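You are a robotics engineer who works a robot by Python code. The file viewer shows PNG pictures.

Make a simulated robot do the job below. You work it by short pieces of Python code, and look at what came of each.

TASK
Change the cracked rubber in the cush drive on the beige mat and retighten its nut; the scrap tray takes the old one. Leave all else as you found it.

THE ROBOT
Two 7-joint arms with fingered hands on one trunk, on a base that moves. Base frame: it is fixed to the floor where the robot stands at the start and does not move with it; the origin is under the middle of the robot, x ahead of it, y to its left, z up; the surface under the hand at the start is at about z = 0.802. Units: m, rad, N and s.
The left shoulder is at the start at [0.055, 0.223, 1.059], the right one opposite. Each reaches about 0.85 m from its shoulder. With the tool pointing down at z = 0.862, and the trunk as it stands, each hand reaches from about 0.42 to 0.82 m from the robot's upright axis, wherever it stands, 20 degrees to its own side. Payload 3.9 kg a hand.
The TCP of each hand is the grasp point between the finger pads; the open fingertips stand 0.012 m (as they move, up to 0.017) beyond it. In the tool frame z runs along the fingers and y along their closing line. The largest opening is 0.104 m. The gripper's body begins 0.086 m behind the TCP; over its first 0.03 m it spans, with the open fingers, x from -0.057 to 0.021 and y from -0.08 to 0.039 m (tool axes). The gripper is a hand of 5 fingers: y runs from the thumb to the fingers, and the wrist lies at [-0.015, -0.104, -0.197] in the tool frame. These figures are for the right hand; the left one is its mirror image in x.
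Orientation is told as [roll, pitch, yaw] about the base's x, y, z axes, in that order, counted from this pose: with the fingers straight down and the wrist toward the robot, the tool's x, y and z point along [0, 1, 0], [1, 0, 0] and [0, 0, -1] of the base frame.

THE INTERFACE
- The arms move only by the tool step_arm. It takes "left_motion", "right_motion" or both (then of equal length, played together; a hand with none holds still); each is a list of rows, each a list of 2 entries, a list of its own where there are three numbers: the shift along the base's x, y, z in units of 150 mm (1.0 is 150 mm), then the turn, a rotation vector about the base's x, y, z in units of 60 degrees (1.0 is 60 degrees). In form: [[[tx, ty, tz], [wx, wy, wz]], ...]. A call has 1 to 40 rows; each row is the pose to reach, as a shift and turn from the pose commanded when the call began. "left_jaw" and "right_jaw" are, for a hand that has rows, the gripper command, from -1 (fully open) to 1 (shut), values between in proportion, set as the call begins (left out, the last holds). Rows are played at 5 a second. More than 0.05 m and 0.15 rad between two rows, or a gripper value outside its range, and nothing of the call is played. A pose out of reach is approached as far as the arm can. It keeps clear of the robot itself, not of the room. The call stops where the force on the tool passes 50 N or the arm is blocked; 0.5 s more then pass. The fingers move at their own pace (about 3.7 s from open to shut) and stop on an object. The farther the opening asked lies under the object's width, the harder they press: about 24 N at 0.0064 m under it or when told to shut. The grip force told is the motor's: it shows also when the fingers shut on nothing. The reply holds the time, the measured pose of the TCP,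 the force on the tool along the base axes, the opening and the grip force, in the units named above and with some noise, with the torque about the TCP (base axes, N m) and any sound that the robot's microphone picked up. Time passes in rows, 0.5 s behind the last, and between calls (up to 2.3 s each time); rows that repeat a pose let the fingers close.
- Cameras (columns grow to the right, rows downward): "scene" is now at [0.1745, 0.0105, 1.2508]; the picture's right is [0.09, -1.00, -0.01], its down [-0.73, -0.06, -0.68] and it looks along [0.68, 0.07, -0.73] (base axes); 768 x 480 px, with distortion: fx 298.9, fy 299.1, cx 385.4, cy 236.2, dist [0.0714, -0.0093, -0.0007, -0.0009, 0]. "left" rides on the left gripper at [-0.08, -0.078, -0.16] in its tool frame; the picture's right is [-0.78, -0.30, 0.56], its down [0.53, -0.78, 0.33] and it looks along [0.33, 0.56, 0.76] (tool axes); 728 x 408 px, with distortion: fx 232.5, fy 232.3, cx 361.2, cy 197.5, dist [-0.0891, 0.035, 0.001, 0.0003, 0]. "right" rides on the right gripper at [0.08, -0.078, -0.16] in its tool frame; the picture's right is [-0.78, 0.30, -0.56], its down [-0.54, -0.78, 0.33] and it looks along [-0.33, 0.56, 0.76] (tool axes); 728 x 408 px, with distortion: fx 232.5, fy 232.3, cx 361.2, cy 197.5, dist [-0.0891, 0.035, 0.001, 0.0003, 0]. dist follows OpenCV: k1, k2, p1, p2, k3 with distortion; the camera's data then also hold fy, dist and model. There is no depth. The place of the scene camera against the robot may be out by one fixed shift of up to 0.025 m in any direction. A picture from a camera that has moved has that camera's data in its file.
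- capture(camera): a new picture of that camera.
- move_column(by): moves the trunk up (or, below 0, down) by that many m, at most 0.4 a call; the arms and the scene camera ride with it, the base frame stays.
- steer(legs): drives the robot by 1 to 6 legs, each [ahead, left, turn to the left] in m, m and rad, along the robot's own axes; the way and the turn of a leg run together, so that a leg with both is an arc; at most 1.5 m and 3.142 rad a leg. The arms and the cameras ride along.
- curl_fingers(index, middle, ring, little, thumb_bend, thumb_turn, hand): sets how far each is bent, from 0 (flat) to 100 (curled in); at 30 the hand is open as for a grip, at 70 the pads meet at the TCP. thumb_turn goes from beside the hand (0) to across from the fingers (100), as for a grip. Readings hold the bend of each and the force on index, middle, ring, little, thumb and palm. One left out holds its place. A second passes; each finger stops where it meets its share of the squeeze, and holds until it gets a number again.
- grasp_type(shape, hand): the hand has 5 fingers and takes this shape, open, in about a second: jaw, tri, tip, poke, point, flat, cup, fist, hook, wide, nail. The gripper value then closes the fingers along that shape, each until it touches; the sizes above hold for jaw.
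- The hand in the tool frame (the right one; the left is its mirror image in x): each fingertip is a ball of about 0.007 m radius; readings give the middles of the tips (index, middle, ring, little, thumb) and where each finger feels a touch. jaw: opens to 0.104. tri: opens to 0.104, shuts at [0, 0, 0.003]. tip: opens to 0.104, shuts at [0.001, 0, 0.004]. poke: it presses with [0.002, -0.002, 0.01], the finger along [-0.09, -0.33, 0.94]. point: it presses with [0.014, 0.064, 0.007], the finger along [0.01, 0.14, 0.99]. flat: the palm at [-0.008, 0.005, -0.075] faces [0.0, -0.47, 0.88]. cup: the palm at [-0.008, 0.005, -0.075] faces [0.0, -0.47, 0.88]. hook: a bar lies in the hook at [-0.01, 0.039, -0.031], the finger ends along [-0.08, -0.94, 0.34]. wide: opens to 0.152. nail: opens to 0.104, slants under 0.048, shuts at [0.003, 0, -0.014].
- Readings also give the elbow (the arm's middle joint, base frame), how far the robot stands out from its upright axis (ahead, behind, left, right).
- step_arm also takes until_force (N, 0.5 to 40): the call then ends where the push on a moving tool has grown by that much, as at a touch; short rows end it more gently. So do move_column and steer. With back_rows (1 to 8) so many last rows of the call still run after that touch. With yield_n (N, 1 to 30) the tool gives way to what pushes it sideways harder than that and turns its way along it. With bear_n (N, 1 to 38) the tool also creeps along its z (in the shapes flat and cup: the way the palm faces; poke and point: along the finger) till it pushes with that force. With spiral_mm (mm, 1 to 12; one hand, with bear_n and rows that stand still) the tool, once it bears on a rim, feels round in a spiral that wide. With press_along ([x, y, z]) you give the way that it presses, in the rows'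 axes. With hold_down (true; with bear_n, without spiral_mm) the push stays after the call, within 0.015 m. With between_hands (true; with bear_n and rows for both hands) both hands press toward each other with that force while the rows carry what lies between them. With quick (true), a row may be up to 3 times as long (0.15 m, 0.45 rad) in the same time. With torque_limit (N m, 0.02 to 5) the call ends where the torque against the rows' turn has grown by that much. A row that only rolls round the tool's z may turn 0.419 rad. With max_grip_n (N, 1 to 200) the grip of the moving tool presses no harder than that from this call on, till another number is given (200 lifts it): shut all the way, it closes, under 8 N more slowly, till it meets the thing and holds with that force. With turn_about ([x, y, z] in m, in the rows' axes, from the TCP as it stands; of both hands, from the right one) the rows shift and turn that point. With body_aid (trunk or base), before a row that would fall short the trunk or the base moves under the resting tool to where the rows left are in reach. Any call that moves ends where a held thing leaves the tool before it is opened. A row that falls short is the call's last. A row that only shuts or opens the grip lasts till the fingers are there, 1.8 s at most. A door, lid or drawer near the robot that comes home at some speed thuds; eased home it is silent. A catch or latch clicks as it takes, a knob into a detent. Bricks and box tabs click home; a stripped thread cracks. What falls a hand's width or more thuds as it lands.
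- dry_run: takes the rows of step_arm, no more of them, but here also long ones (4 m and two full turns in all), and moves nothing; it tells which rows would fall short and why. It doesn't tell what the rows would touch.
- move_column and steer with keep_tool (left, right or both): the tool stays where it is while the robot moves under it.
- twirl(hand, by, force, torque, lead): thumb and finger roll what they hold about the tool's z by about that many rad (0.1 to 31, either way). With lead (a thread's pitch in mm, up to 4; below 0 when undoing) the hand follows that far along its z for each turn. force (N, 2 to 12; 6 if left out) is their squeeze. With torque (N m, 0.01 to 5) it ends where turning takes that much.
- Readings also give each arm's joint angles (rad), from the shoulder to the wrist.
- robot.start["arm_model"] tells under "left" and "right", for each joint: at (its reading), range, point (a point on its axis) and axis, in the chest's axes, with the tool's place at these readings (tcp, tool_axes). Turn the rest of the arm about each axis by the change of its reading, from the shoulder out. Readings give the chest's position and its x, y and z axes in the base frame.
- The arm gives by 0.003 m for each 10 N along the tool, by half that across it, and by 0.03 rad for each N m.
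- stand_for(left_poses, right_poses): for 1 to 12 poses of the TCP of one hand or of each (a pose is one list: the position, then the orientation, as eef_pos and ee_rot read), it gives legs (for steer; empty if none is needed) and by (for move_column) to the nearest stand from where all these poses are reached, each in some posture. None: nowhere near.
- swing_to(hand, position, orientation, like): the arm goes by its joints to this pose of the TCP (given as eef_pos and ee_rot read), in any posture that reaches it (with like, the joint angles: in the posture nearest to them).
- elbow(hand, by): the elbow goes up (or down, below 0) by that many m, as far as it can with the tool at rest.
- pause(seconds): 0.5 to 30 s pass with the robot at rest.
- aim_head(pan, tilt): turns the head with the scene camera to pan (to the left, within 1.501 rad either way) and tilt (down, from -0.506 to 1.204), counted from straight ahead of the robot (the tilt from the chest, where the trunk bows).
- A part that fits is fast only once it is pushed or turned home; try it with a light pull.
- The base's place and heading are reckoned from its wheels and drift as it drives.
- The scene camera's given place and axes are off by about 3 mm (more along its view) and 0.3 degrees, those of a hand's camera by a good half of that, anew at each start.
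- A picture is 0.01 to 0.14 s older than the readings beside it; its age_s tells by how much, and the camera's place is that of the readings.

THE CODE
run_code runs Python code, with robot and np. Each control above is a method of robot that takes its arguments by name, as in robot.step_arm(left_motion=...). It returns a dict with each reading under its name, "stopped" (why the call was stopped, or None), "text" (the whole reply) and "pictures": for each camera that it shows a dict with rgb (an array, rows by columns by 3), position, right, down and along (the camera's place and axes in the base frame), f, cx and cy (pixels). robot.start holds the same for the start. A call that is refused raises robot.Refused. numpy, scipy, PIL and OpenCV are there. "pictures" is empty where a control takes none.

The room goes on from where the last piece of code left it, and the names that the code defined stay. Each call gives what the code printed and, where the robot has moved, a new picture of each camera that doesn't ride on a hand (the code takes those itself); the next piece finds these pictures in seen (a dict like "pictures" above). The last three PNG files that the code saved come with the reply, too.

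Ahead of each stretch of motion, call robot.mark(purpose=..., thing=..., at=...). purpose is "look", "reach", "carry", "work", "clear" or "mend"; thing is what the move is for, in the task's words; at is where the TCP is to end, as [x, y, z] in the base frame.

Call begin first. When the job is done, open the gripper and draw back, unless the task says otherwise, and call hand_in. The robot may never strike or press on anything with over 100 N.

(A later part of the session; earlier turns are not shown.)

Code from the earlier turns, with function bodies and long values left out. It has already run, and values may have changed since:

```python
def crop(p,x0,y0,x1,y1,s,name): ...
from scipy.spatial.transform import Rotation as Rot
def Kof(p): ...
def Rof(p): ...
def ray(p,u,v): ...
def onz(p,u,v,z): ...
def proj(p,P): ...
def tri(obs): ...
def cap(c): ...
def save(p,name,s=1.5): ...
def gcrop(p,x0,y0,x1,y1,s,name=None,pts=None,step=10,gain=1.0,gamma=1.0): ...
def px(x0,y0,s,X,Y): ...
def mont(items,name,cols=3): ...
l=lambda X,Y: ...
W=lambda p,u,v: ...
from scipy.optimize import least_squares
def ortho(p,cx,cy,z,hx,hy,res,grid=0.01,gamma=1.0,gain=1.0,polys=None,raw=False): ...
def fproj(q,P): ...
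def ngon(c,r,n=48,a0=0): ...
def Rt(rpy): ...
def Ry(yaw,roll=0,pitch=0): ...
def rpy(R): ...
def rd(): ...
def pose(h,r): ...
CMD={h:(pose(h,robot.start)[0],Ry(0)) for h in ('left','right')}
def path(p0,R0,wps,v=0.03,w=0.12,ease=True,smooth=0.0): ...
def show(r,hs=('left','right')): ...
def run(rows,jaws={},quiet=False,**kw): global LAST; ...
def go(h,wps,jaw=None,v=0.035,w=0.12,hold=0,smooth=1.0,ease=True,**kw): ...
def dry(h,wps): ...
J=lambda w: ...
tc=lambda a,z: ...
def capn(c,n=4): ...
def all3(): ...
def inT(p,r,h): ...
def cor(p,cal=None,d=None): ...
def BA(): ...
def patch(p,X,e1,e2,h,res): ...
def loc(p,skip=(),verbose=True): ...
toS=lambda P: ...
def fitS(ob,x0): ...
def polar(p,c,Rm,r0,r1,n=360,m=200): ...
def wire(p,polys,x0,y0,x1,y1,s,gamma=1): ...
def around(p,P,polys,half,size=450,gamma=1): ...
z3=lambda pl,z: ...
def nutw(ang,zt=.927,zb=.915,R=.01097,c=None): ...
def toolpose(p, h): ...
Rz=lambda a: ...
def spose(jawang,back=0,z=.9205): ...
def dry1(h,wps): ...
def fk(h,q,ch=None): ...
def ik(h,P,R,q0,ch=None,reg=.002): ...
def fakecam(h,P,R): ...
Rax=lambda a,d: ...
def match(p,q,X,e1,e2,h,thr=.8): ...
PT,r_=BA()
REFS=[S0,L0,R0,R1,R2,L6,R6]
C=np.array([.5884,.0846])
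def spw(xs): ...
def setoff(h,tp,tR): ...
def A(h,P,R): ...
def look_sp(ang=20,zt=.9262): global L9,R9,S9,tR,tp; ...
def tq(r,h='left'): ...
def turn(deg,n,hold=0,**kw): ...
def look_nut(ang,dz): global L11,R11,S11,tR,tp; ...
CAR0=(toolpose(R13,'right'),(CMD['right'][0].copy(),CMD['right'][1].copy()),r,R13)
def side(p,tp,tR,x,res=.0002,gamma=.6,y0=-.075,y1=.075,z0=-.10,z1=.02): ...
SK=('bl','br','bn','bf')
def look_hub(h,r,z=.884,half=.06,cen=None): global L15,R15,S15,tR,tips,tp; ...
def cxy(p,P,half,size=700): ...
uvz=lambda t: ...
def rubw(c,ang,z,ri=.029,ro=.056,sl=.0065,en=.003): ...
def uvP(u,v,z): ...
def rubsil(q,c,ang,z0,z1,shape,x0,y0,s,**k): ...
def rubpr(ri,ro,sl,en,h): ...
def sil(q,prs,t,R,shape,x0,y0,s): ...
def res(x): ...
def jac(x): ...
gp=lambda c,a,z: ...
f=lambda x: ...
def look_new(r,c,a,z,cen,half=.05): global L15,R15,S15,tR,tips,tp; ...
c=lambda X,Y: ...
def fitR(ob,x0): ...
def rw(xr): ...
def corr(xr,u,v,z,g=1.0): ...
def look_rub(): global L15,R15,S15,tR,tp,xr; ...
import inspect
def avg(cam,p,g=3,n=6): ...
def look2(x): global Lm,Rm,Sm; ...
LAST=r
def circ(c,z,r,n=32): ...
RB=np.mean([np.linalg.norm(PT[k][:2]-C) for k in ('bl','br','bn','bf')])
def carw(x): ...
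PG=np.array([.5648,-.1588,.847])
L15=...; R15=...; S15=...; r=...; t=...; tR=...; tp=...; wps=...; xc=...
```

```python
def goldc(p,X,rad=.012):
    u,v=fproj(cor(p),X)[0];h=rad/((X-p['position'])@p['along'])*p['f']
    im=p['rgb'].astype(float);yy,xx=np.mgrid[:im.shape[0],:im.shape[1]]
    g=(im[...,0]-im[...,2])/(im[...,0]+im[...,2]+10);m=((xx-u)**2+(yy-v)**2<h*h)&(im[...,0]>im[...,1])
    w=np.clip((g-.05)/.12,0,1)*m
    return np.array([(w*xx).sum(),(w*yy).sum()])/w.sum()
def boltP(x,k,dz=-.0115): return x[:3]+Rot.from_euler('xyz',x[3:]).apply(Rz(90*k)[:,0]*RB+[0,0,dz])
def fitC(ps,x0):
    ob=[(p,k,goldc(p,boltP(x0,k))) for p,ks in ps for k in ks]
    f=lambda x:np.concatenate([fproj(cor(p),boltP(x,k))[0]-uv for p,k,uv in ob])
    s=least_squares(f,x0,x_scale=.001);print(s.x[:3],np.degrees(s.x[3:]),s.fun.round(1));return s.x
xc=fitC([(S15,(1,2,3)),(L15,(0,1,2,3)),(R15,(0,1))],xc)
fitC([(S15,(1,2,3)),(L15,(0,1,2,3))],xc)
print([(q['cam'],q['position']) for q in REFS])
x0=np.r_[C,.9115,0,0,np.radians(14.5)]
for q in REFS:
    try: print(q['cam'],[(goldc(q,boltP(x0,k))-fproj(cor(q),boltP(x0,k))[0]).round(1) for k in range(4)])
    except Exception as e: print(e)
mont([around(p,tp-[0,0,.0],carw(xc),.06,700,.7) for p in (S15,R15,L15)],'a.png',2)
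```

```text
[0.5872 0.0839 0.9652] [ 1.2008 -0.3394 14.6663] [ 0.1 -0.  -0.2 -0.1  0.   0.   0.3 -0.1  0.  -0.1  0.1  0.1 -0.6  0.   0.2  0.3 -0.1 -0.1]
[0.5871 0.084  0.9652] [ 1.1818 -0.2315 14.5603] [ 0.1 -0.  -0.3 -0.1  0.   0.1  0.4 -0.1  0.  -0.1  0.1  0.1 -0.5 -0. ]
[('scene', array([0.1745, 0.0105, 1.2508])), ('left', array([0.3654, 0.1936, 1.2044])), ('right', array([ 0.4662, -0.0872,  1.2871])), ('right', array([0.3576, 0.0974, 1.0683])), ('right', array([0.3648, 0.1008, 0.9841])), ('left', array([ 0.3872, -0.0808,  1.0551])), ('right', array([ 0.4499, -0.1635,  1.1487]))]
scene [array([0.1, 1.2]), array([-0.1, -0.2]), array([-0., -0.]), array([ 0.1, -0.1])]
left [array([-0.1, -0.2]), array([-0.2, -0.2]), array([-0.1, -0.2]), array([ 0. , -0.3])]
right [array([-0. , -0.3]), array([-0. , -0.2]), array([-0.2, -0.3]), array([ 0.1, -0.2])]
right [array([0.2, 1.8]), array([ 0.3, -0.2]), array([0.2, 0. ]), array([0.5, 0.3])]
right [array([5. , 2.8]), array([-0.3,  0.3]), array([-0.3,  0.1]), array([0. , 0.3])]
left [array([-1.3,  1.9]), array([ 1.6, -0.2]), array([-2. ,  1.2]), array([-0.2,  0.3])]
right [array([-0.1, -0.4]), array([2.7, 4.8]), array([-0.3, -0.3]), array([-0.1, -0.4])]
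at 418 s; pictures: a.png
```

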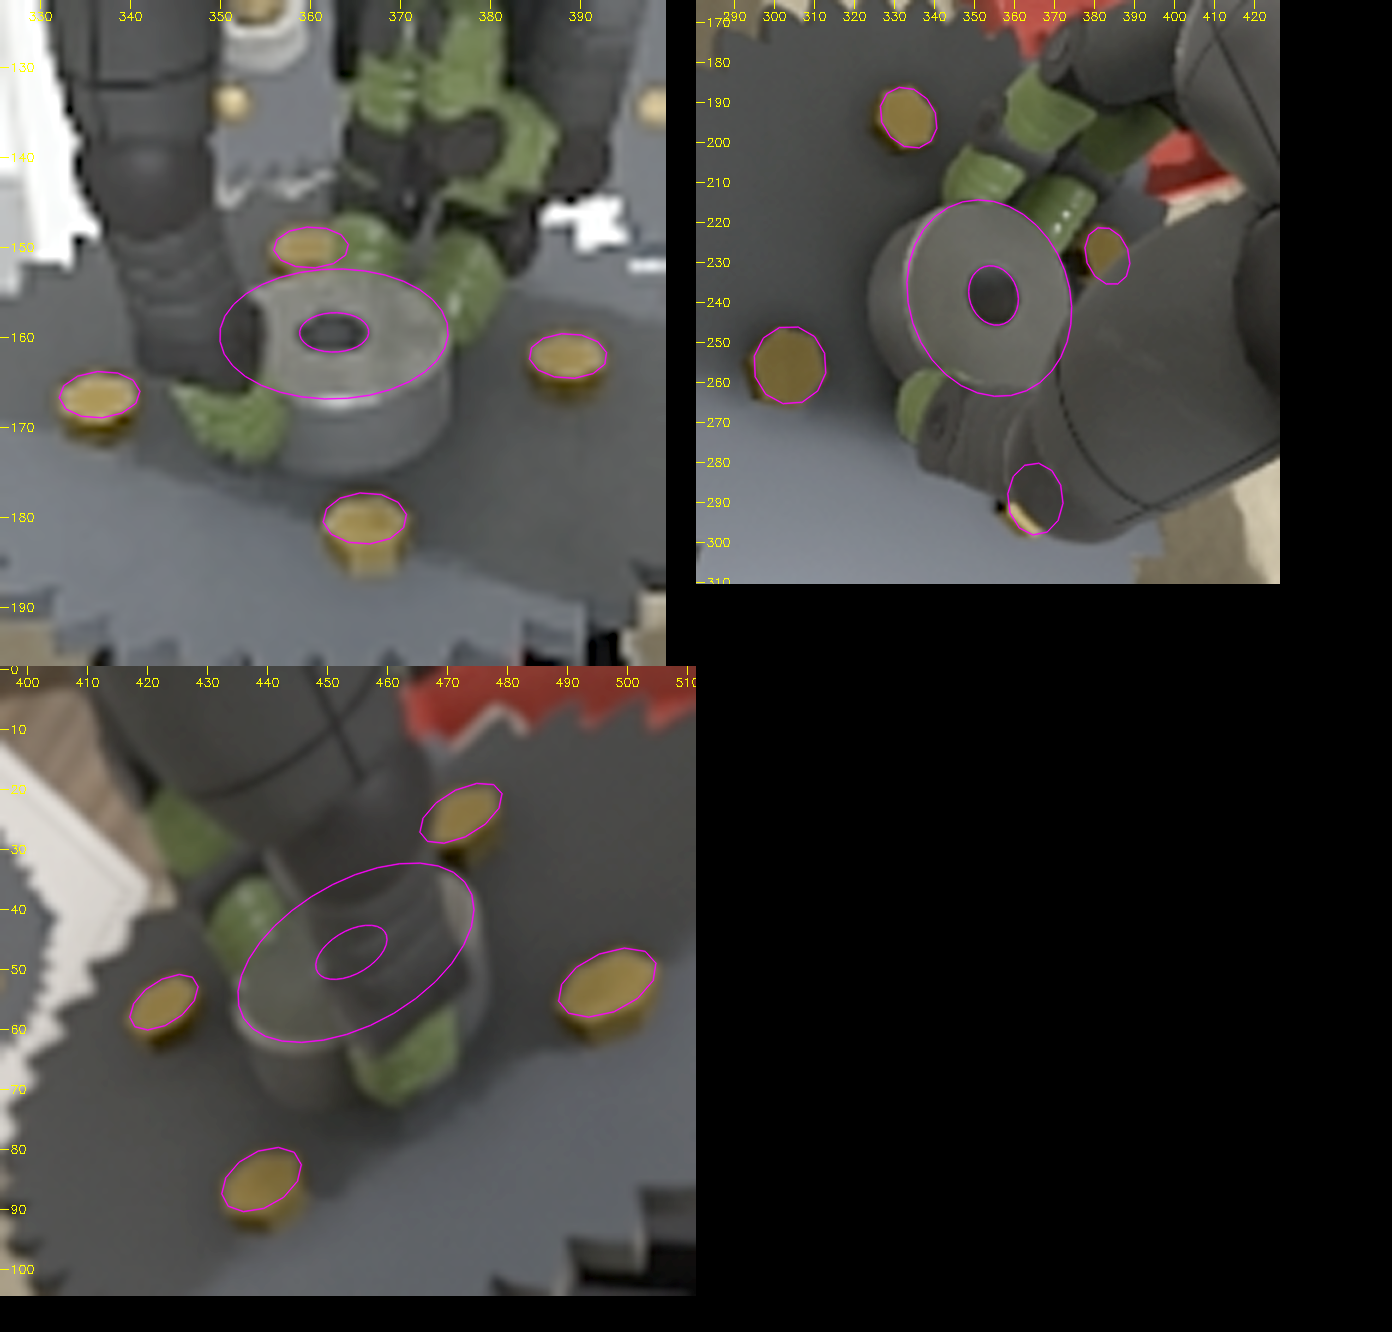

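```python
def carcorr(z,g=1.):
    dR=Rot.from_rotvec(g*Rot.from_matrix(Rz(14.5)@Rot.from_euler('xyz',xc[3:]).as_matrix().T).as_rotvec()).as_matrix()
    return A('right',np.r_[C,z]+dR@(tp-xc[:3]),dR@tR)
def look_car():
    global S15,L15,R15,tp,tR,xc
    S15,L15,R15=all3()
    for p in (S15,L15,R15): loc(p,skip=SK,verbose=False)
    t0=tp;tp,tR=toolpose(R15,'right');print('tool',tp,np.degrees(rpy(tR)))
    xc[:3]+=tp-t0
    xc=fitC([(S15,(1,2,3)),(L15,(0,1,2)),(R15,(0,1))],xc)
    mont([around(p,xc[:3]-[0,0,.02],carw(xc),.095,800,.7) for p in (S15,R15,L15)],'a.png',2)
setoff('right',tp,tR)
wps=[carcorr(.960),carcorr(.95),carcorr(.909)]
t=dry1('right',wps);print(t,wps[-1][0])
if t.startswith('every'):
    robot.mark(purpose='carry',thing='sprocket carrier of the cush drive',at=list(map(float,wps[-1][0])))
    r=go('right',wps,v=[.002,.002,.003],smooth=0,ease=False,until_force=6)
    look_car()
```

```text
every row is in reach [0.5891 0.0859 0.9088]
t 422.3 stopped: None
right joints allow a turn about the tool's z of: [0.524, -1.396]
right pos [0.5888, 0.0847, 0.912] rot [ -1.1  -0.6 -29.7] F [1.8, 0.1, -4.3] M [0.01, 0.01, -0.02] w 0.0291 gf 24.6 ff [13.7, 12.1, 0.0, 0.0, 22.6, 0.0]
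   right_touch [[0.0069, 0.0189, 0.004], [-0.007, 0.0201, 0.0028], None, None, [0.0002, -0.0207, 0.0035]]
   right joints allow a turn about the tool's z of [0.524, -1.396]
tool [0.59   0.0833 0.9098] [ -1.1074  -0.4594 -29.7952]
[0.5891 0.0842 0.9115] [ 0.3487 -0.4655 14.5966] [ 0.4 -0.2  0.3 -0.2  0.4 -0.1 -0.1 -0.2 -0.3 -0.1 -0.3  0.2 -0.   0.3 -0.2  0.3]
at 422 s; pictures: scene, a.png
```

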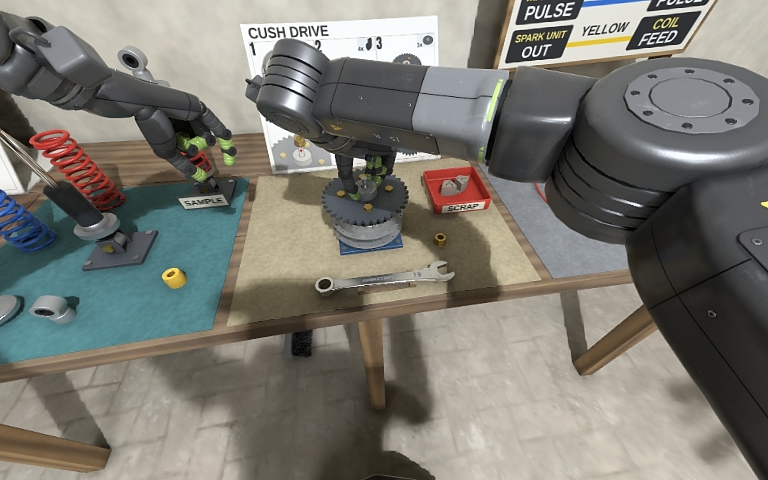

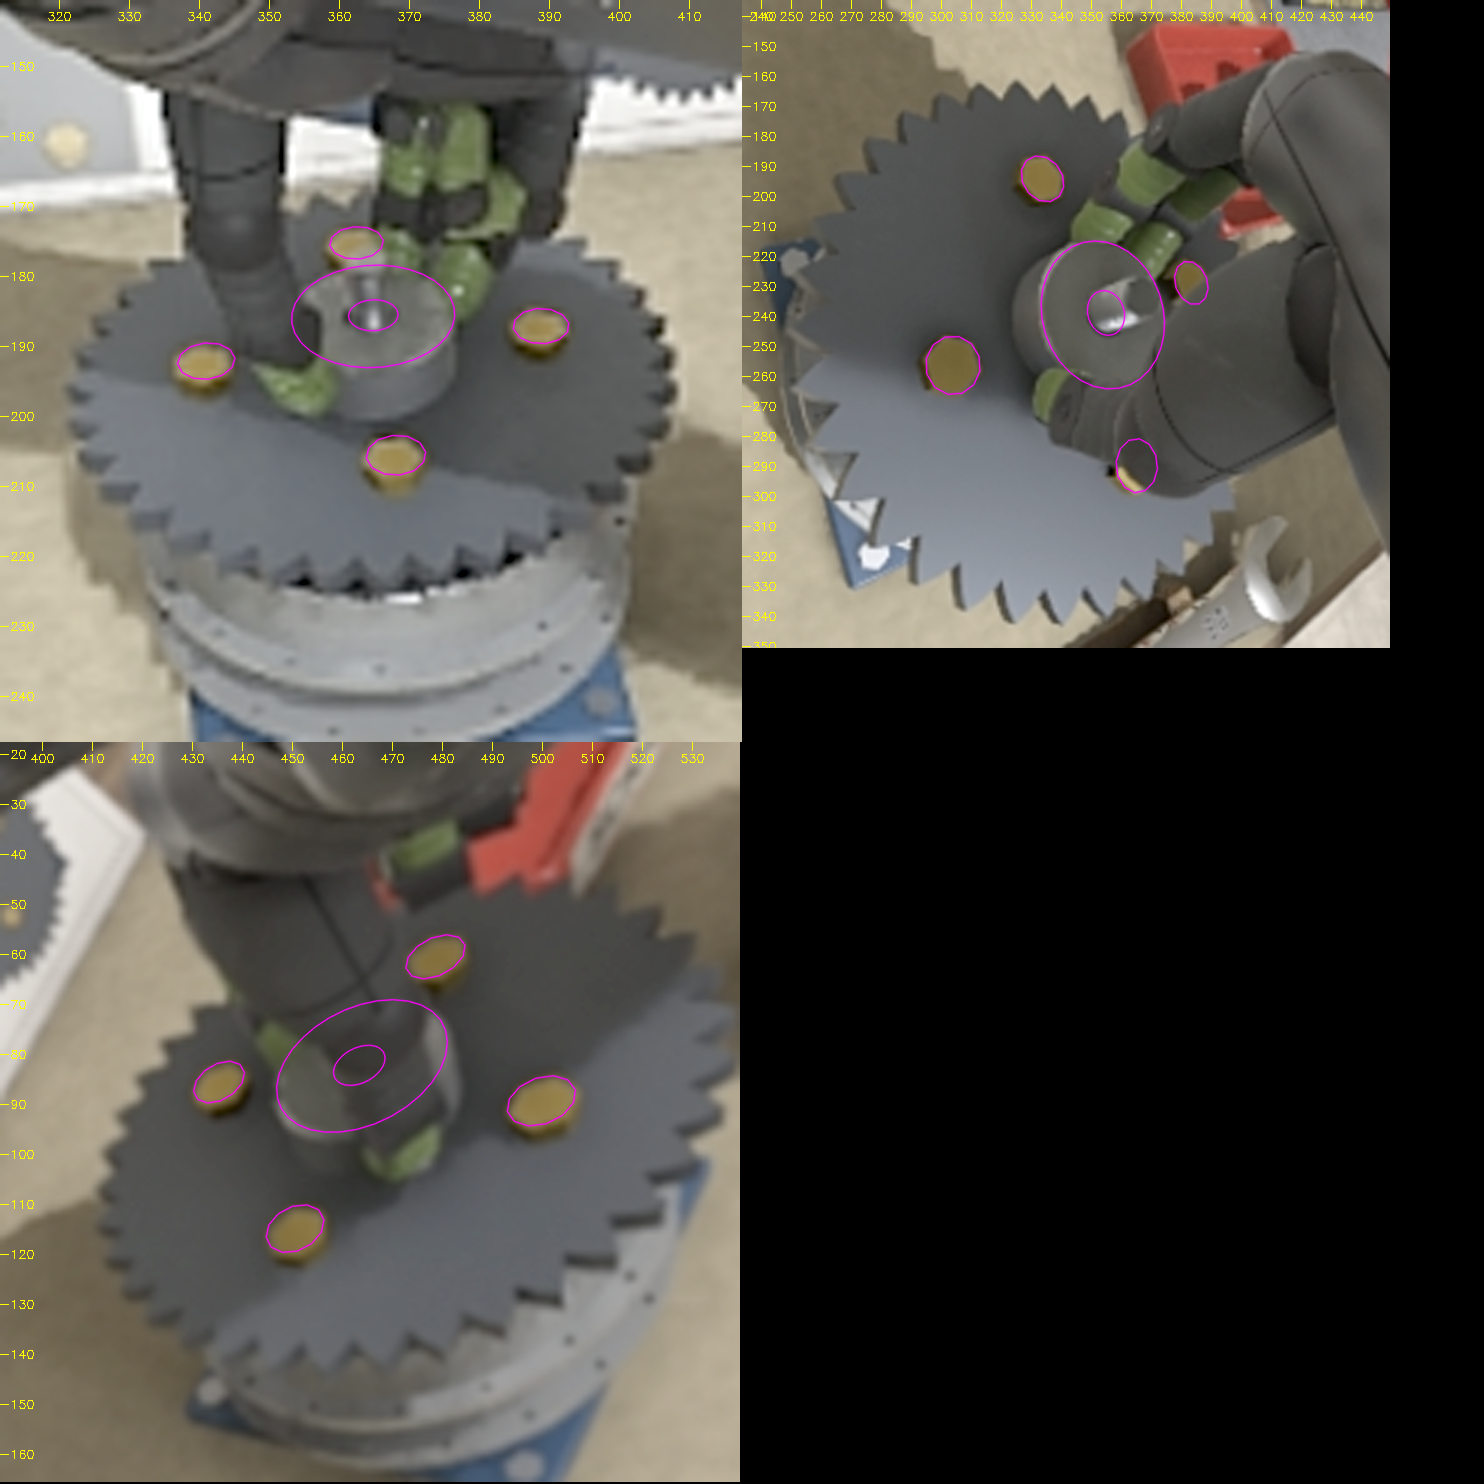

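```python
P=CMD['right'][0]+[0,0,-.004]
robot.mark(purpose='work',thing='sprocket carrier of the cush drive',at=list(map(float,P)))
r=go('right',[(P,None)],v=.0015,smooth=0)
look_car()
NUT=np.array([.564,-.0591])
mont([around(p,[*NUT,.808],nutw(20,.814,.8013,c=NUT),.03,700,.7) for p in (S15,L15)],'b.png',2)
```

```text
t 423.2 stopped: None
right joints allow a turn about the tool's z of: [0.524, -1.396]
right pos [0.5873, 0.0846, 0.9089] rot [ -1.1  -0.6 -29.7] F [1.3, -0.6, 3.6] M [0.0, -0.01, -0.01] w 0.0292 gf 23.5 ff [13.6, 13.0, 0.0, 0.0, 23.7, 0.0]
   right_touch [[0.0078, 0.0194, 0.0043], [-0.0075, 0.0204, 0.0041], None, None, [-0.0003, -0.022, 0.0029]]
   right joints allow a turn about the tool's z of [0.524, -1.396]
tool [0.5889 0.0843 0.9092] [ -1.1839  -0.5817 -29.8905]
[0.5883 0.0849 0.9118] [-0.0719  0.0858 14.6194] [ 0.1  0.1 -0.1 -0.1 -0.  -0.   0.   0.1 -0.1  0.2 -0.1  0.1  0.1 -0.1  0.3  0.1]
at 423 s; pictures: scene, a.png, b.png
```

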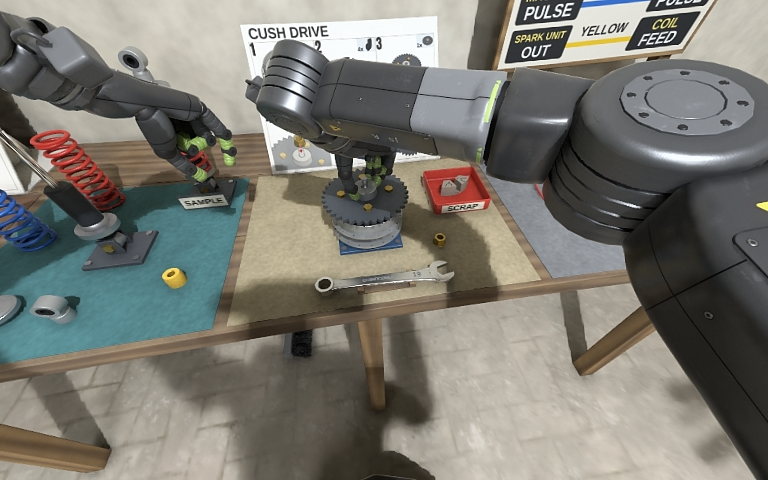

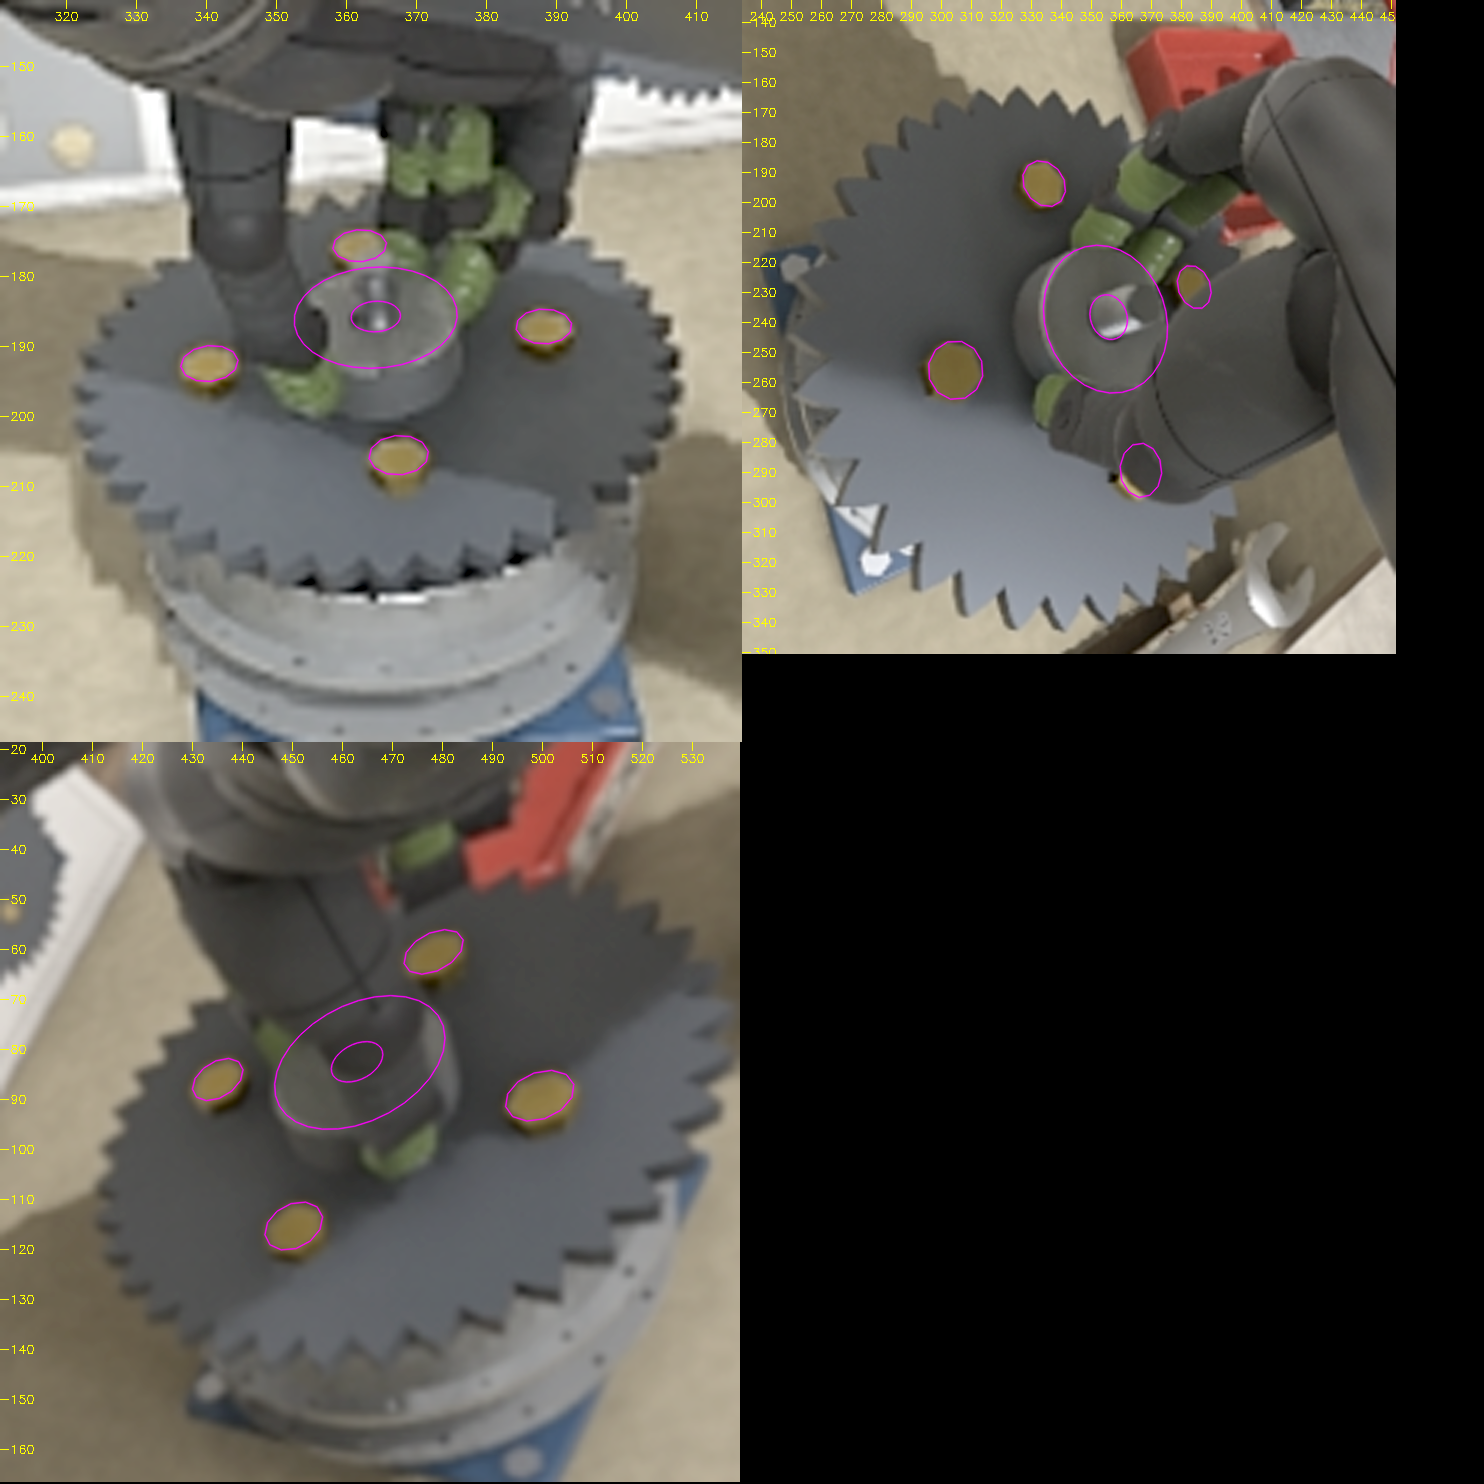

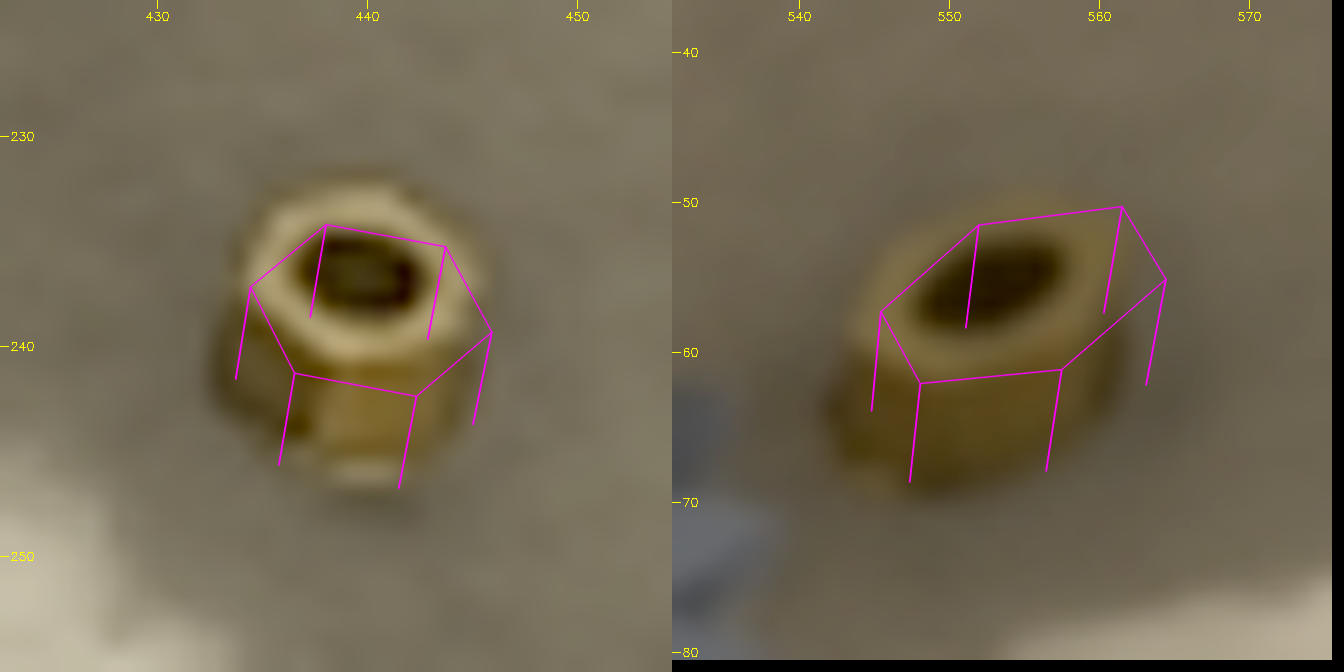

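```python
X,e=tri([(cor(S15),439.7,236.7),(cor(L15),552.7,55.6)]);print(X,e);NUT=X[:2]
P0=CMD['right'][0]
PN=np.array([*NUT,.86])
wps=[(P0+[0,0,.04],Ry(-28)),(np.array([.582,.03,.965]),Ry(-10)),(np.array([.568,-.05,.94]),Ry(12)),(PN,Ry(20))]
t=dry1('right',wps);print(t)
if t.startswith('every'):
    robot.mark(purpose='clear',thing='sprocket carrier of the cush drive',at=list(map(float,wps[0][0])))
    r=run({'right':[[[0,0,0],[0,0,0]]]},{'right':J(.056)},quiet=True);print(r['right_width'],r['right_finger forces'])
    robot.mark(purpose='reach',thing='nut',at=[float(NUT[0]),float(NUT[1]),.815])
    r=go('right',wps,v=[.012,.025,.025,.018])
    r=robot.grasp_type(shape='tip',hand='right');print(r['stopped'],r['right_finger forces'])
    S15,L15,R15=all3()
    for p in (S15,L15,R15): loc(p)
    tp,tR=toolpose(R15,'right');print(tp,np.degrees(rpy(tR)),r['right_fingertips'])
    mont([around(p,[*NUT,.808],nutw(50,.8155,.8028,c=NUT),.03,700,.7) for p in (S15,R15)],'b.png',2)
```

```text
[ 0.5662 -0.0581  0.8158] [0.0, 0.0]
every row is in reach
0.0569 [0.1, 0.0, 0.0, 0.0, 0.1, 0.1]
t 431.1 stopped: None
right joints allow a turn about the tool's z of: [2.618, -0.524]
right pos [0.5671, -0.059, 0.8583] rot [ 0.1  0.2 20.5] F [-0.3, -0.8, 0.0] M [-0.02, -0.05, 0.02] w 0.0569 gf 0.1 ff [0.1, 0.1, 0.1, 0.1, 0.0, 0.0]
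   right joints allow a turn about the tool's z of [2.618, -0.524]
None [0.0, 0.1, 0.1, 0.0, 0.0, 0.0]
scene [ 0.0002 -0.0003 -0.     -0.0004 -0.0003 -0.0001] {'bl': 0.3, 'br': 0.2, 'bn': 0.2, 'basebolt_l': 0.1, 'basebolt_r': 0.1, 'mat_nl': 0.1, 'mat_nr': 0.1, 'card0': 0.2, 'card1': 0.0, 'card2': 0.1, 'card3': 0.1, 'card5': 0.1}
left [-0.0006 -0.0002 -0.0001 -0.0002  0.0012 -0.    ] {'bl': 0.5, 'br': 0.3, 'bn': 0.2, 'bf': 0.3, 'basebolt_l': 0.4, 'mat_nl': 0.2, 'card0': 0.2, 'card1': 0.1, 'card2': 0.7, 'card5': 0.1}
right [ 0.0012  0.0003  0.0004 -0.001   0.0003  0.0001] {'br': 0.3, 'bn': 0.7, 'basebolt_r': 0.5, 'card0': 0.2}
[ 0.5691 -0.0594  0.8591] [ 0.0023  0.2437 20.3314] [[-0.0003, 0.0575, 0.002], [-0.0088, -0.0035, -0.0431], [-0.0244, -0.0067, -0.0552], [-0.0369, -0.008, -0.0624], [-0.0001, -0.0591, 0.002]]
at 438 s; pictures: scene, b.png
```

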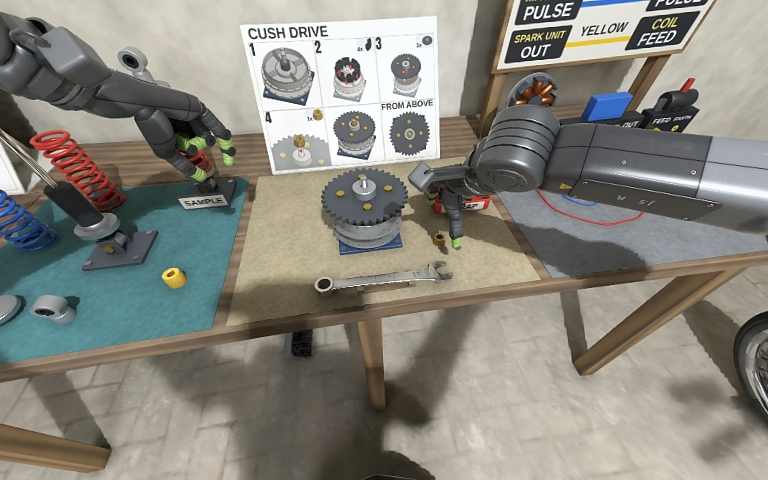

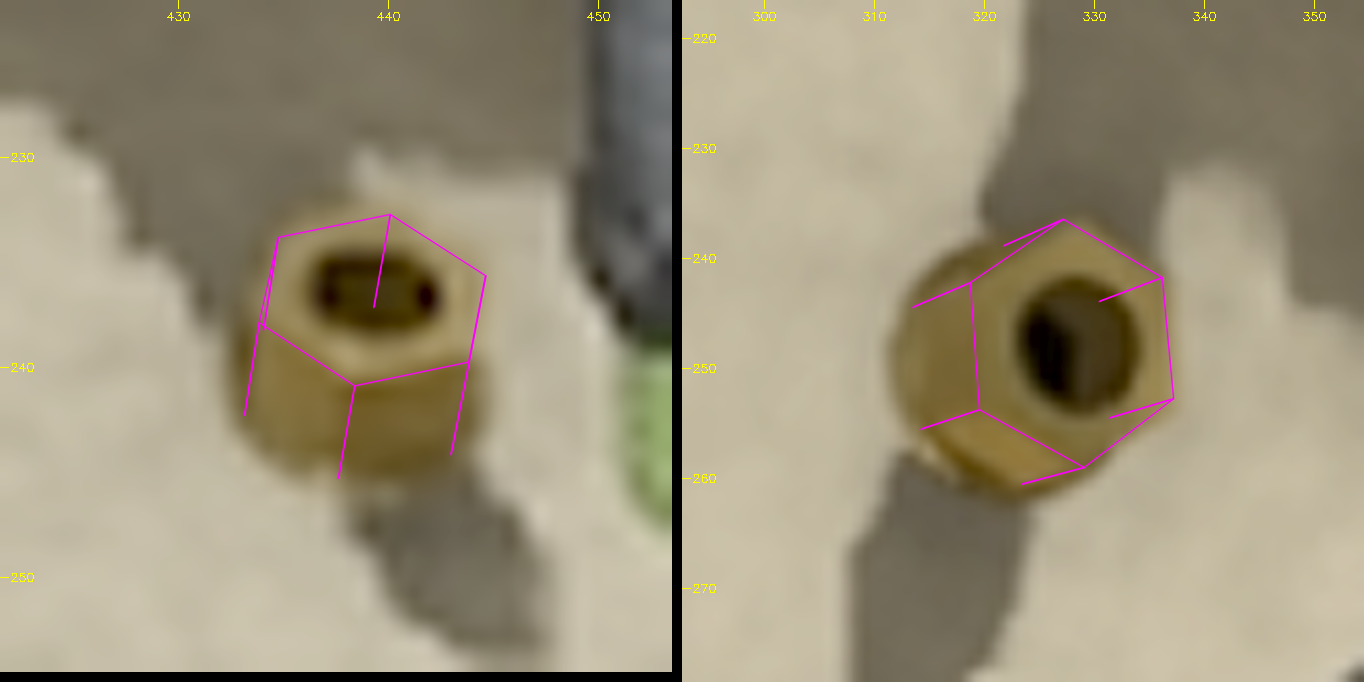

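```python
setoff('right',tp,tR)
Pn,Rn=A('right',np.r_[NUT,.8138]-Ry(20)[:,0]*.0005+[.0005,0,0],Ry(20))
robot.mark(purpose='reach',thing='nut',at=list(map(float,Pn)))
r=go('right',[(Pn+[0,0,.018],Rn),(Pn,Rn)],jaw=J(.034),v=[.005,.004])
def look_pick():
    global S15,L15,R15,tp,tR
    S15,L15,R15=all3()
    for p in (S15,L15,R15): loc(p,verbose=False)
    tp,tR=toolpose(R15,'right');print(tp,np.degrees(rpy(tR)),LAST['right_fingertips'],LAST['right_touch'] if 'right_touch' in LAST else '')
    print('nut in tool',tR.T@(np.r_[NUT,.8158]-tp))
    mont([around(p,[*NUT,.808],nutw(50,.8155,.8028,c=NUT),.035,700,.7) for p in (S15,R15,L15)],'b.png',3)
look_pick()
```

```text
t 441.3 stopped: None
right joints allow a turn about the tool's z of: [2.793, -0.524]
right pos [0.5659, -0.0592, 0.8153] rot [-0.1 -0.1 20. ] F [0.2, 0.4, 0.0] M [0.0, -0.02, 0.02] w 0.032 gf 0.1 ff [0.0, 0.1, 0.1, 0.0, 0.0, 0.0]
   right joints allow a turn about the tool's z of [2.793, -0.524]
[ 0.5654 -0.0593  0.8149] [-0.0508 -0.1694 19.8919] [[0.0003, 0.0243, 0.0044], [-0.009, -0.0038, -0.0475], [-0.0244, -0.0067, -0.0552], [-0.0359, -0.0081, -0.0623], [0.0002, -0.0249, 0.0027]] 
nut in tool [ 0.0008  0.0012 -0.0009]
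at 441 s; pictures: scene
```

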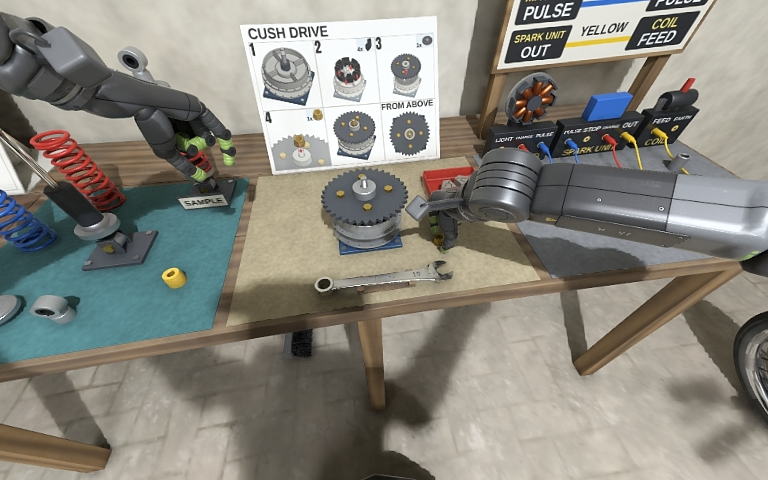

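```python
r=run({'right':[[[0,0,0],[0,0,0]]]},{'right':1},max_grip_n=10)
print(r['right_fingertips'],r.get('right_touch'))
if r['right_gripper_force']>5 and .012<r['right_width']<.022:
    P0=CMD['right'][0];PH=np.array([.5882,.0855,.9475])
    wps=[(P0+[0,0,.02],Ry(20)),(P0+[0,0,.11],Ry(22)),(np.array([.575,0,.958]),Ry(26)),(PH+[0,-.008,.012],Ry(30)),(PH,Ry(30))]
    t=dry1('right',wps);print(t)
    if t.startswith('every'):
        robot.mark(purpose='carry',thing='nut',at=[float(C[0]),float(C[1]),.93])
        r=go('right',wps,v=[.008,.025,.025,.02,.006])
        S15,L15,R15=all3()
        for p in (S15,L15,R15): loc(p)
        tp,tR=toolpose(R15,'right');print(tp,np.degrees(rpy(tR)),r['right_fingertips'])
        mont([around(p,[*C,.937],nutw(60,tp[2]+.001,tp[2]-.0117,c=tp[:2])+[circ(C,.9287,.005)],.03,700,.7) for p in (S15,R15,L15)],'b.png',2)
```

```text
t 442.8 stopped: None
right joints allow a turn about the tool's z of: [2.793, -0.524]
right pos [0.5659, -0.0592, 0.8155] rot [-0.1 -0.1 20. ] F [-0.3, -0.5, -0.6] M [0.01, -0.02, 0.01] w 0.014 gf 10.1 ff [8.8, 0.0, 0.1, 0.0, 8.9, 0.0]
   right_mean force [-0.16, -0.03, 0.01]
   right_touch [[0.0009, 0.0119, 0.0036], None, None, None, [0.0005, -0.007, 0.0032]]
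   right joints allow a turn about the tool's z of [2.793, -0.524]
[[0.001, 0.0163, 0.0045], [-0.0092, -0.0036, -0.0543], [-0.0251, -0.0073, -0.06], [-0.0359, -0.0078, -0.0659], [-0.0001, -0.0137, 0.0031]] [[0.0009, 0.0119, 0.0036], None, None, None, [0.0005, -0.007, 0.0032]]
every row is in reach
t 447.1 stopped: None
right joints allow a turn about the tool's z of: [1.396, -0.349]
right pos [0.5878, 0.0832, 0.9472] rot [ 0.1 -0.2 30.3] F [-0.3, 0.2, -0.3] M [0.0, -0.01, 0.0] w 0.014 gf 9.7 ff [8.8, 0.0, 0.1, 0.0, 8.8, 0.0]
   right_touch [[0.0012, 0.0123, 0.0042], None, None, None, [0.0004, -0.0066, 0.003]]
   right joints allow a turn about the tool's z of [1.396, -0.349]
scene [ 0.0001 -0.0002 -0.0001  0.0001 -0.0001 -0.    ] {'bl': 0.3, 'br': 0.1, 'bn': 0.1, 'basebolt_l': 0.2, 'basebolt_r': 0.1, 'mat_nl': 0.1, 'card2': 0.1}
left [-0.0005 -0.0002  0.     -0.0003  0.001  -0.    ] {'bl': 0.5, 'bn': 0.2, 'bf': 0.5, 'basebolt_l': 0.4, 'mat_nl': 0.1, 'card0': 0.2, 'card1': 0.1, 'card2': 0.7, 'card5': 0.1}
right [ 0.0005  0.      0.0013 -0.0012  0.0007  0.0014] {'bl': 0.4, 'bn': 0.3, 'card2': 0.2, 'card3': 0.2}
[0.5894 0.0844 0.9468] [ 0.0823 -0.1953 30.215 ] [[0.001, 0.0163, 0.0045], [-0.0082, -0.0031, -0.0587], [-0.0251, -0.0041, -0.0656], [-0.037, -0.0044, -0.0706], [0.0012, -0.0129, 0.0029]]
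at 447 s; pictures: scene, b.png
```

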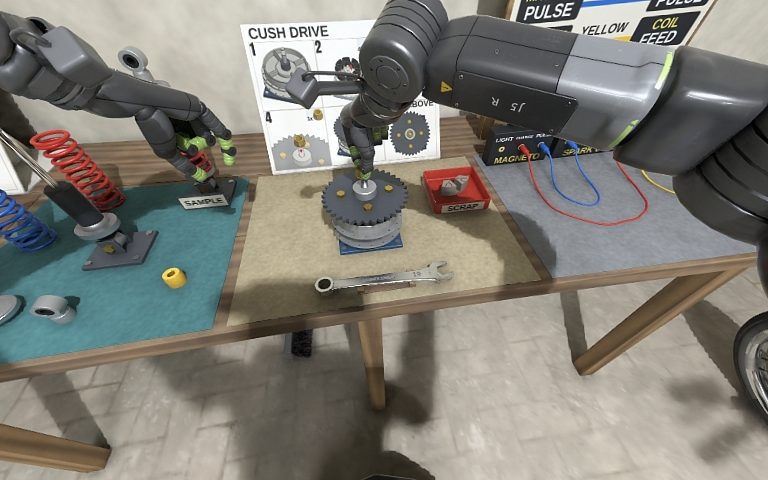

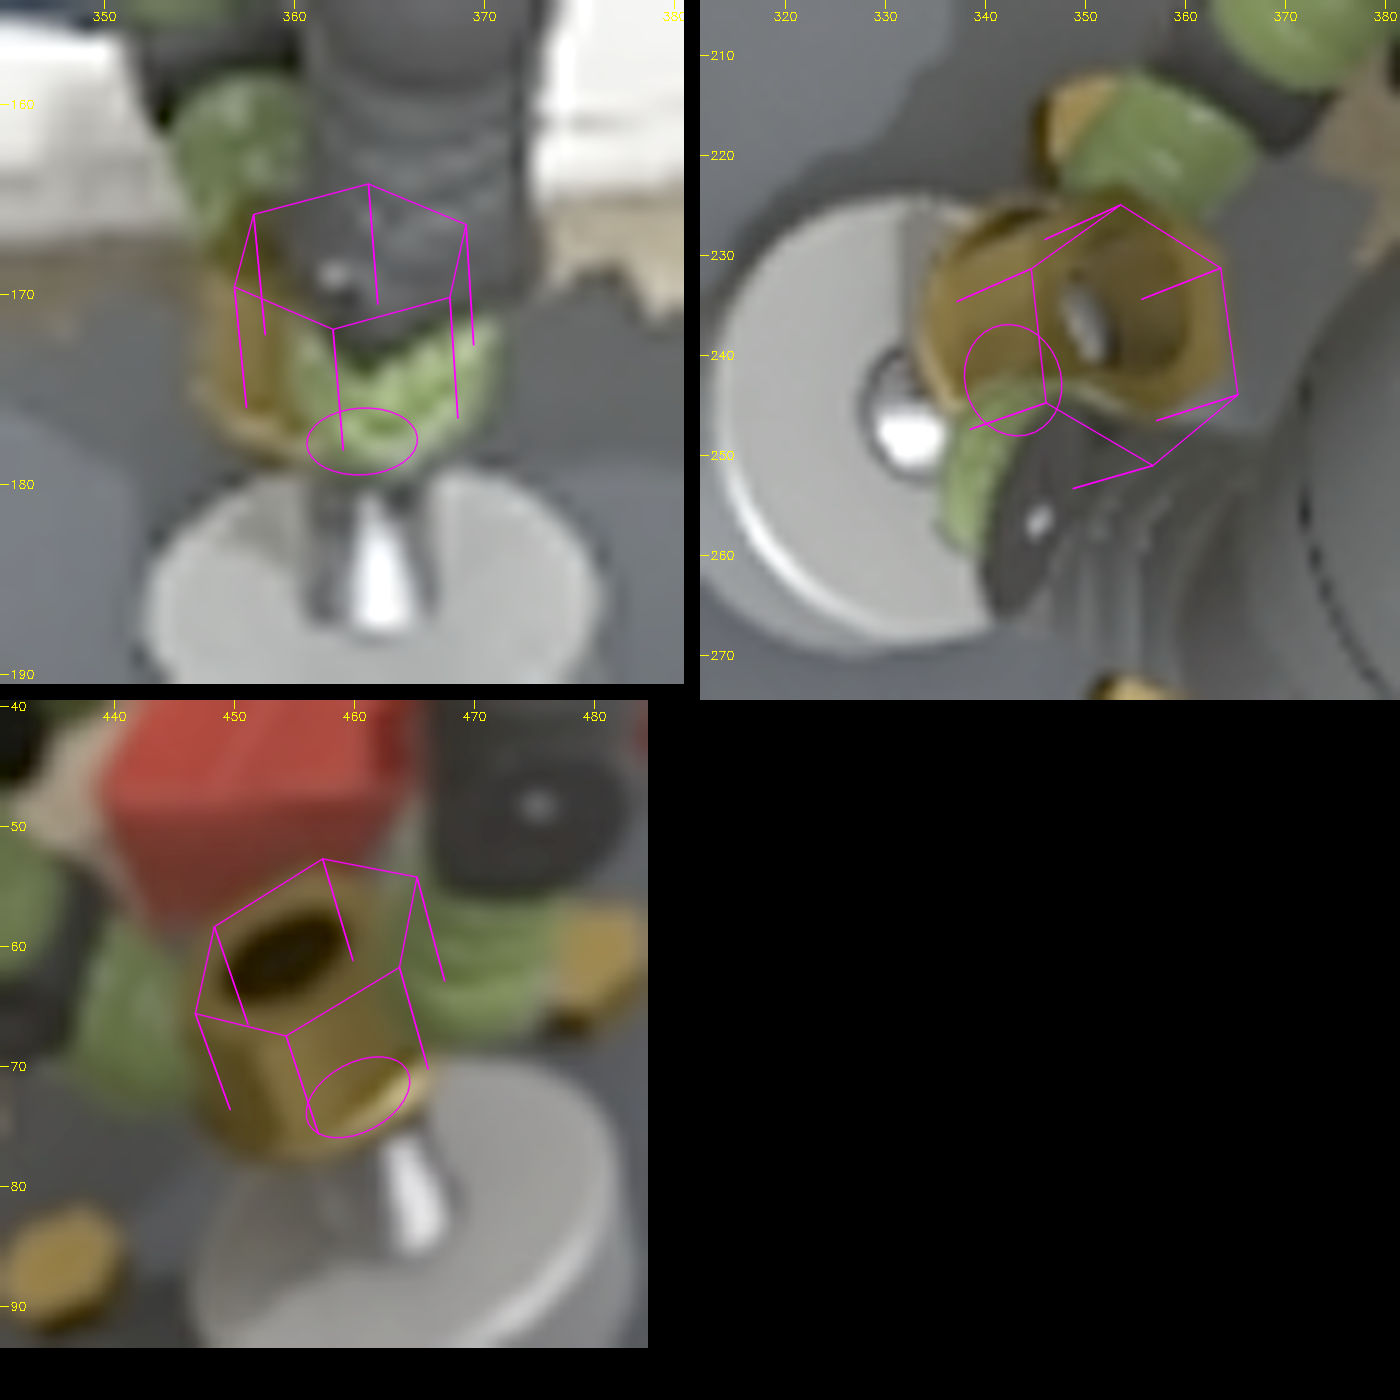

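```python
Xn,e=tri([(cor(L15),454.2,61.0),(cor(R15),354.3,235.0)]);print(Xn,e,tR.T@(Xn-tp))
def nut3(X,ang,Q=np.eye(3)):
    L=nutw(ang,0,-.0127,c=(0,0))+[circ((0,0),0,.0058),circ((0,0),-.0147,.0118)]
    return [np.array(X)+np.array(l)@Q.T for l in L]
mont([around(p,[*C,.937],nut3(Xn,60)+[circ(C,.9115,.0062),circ(C,.9115,.021)],.03,700,.7) for p in (S15,R15,L15)],'b.png',2)
```

```text
[0.5894 0.0869 0.9489] [0.0, 0.0] [ 0.0021  0.0013 -0.0021]
at 447 s; pictures: b.png
```

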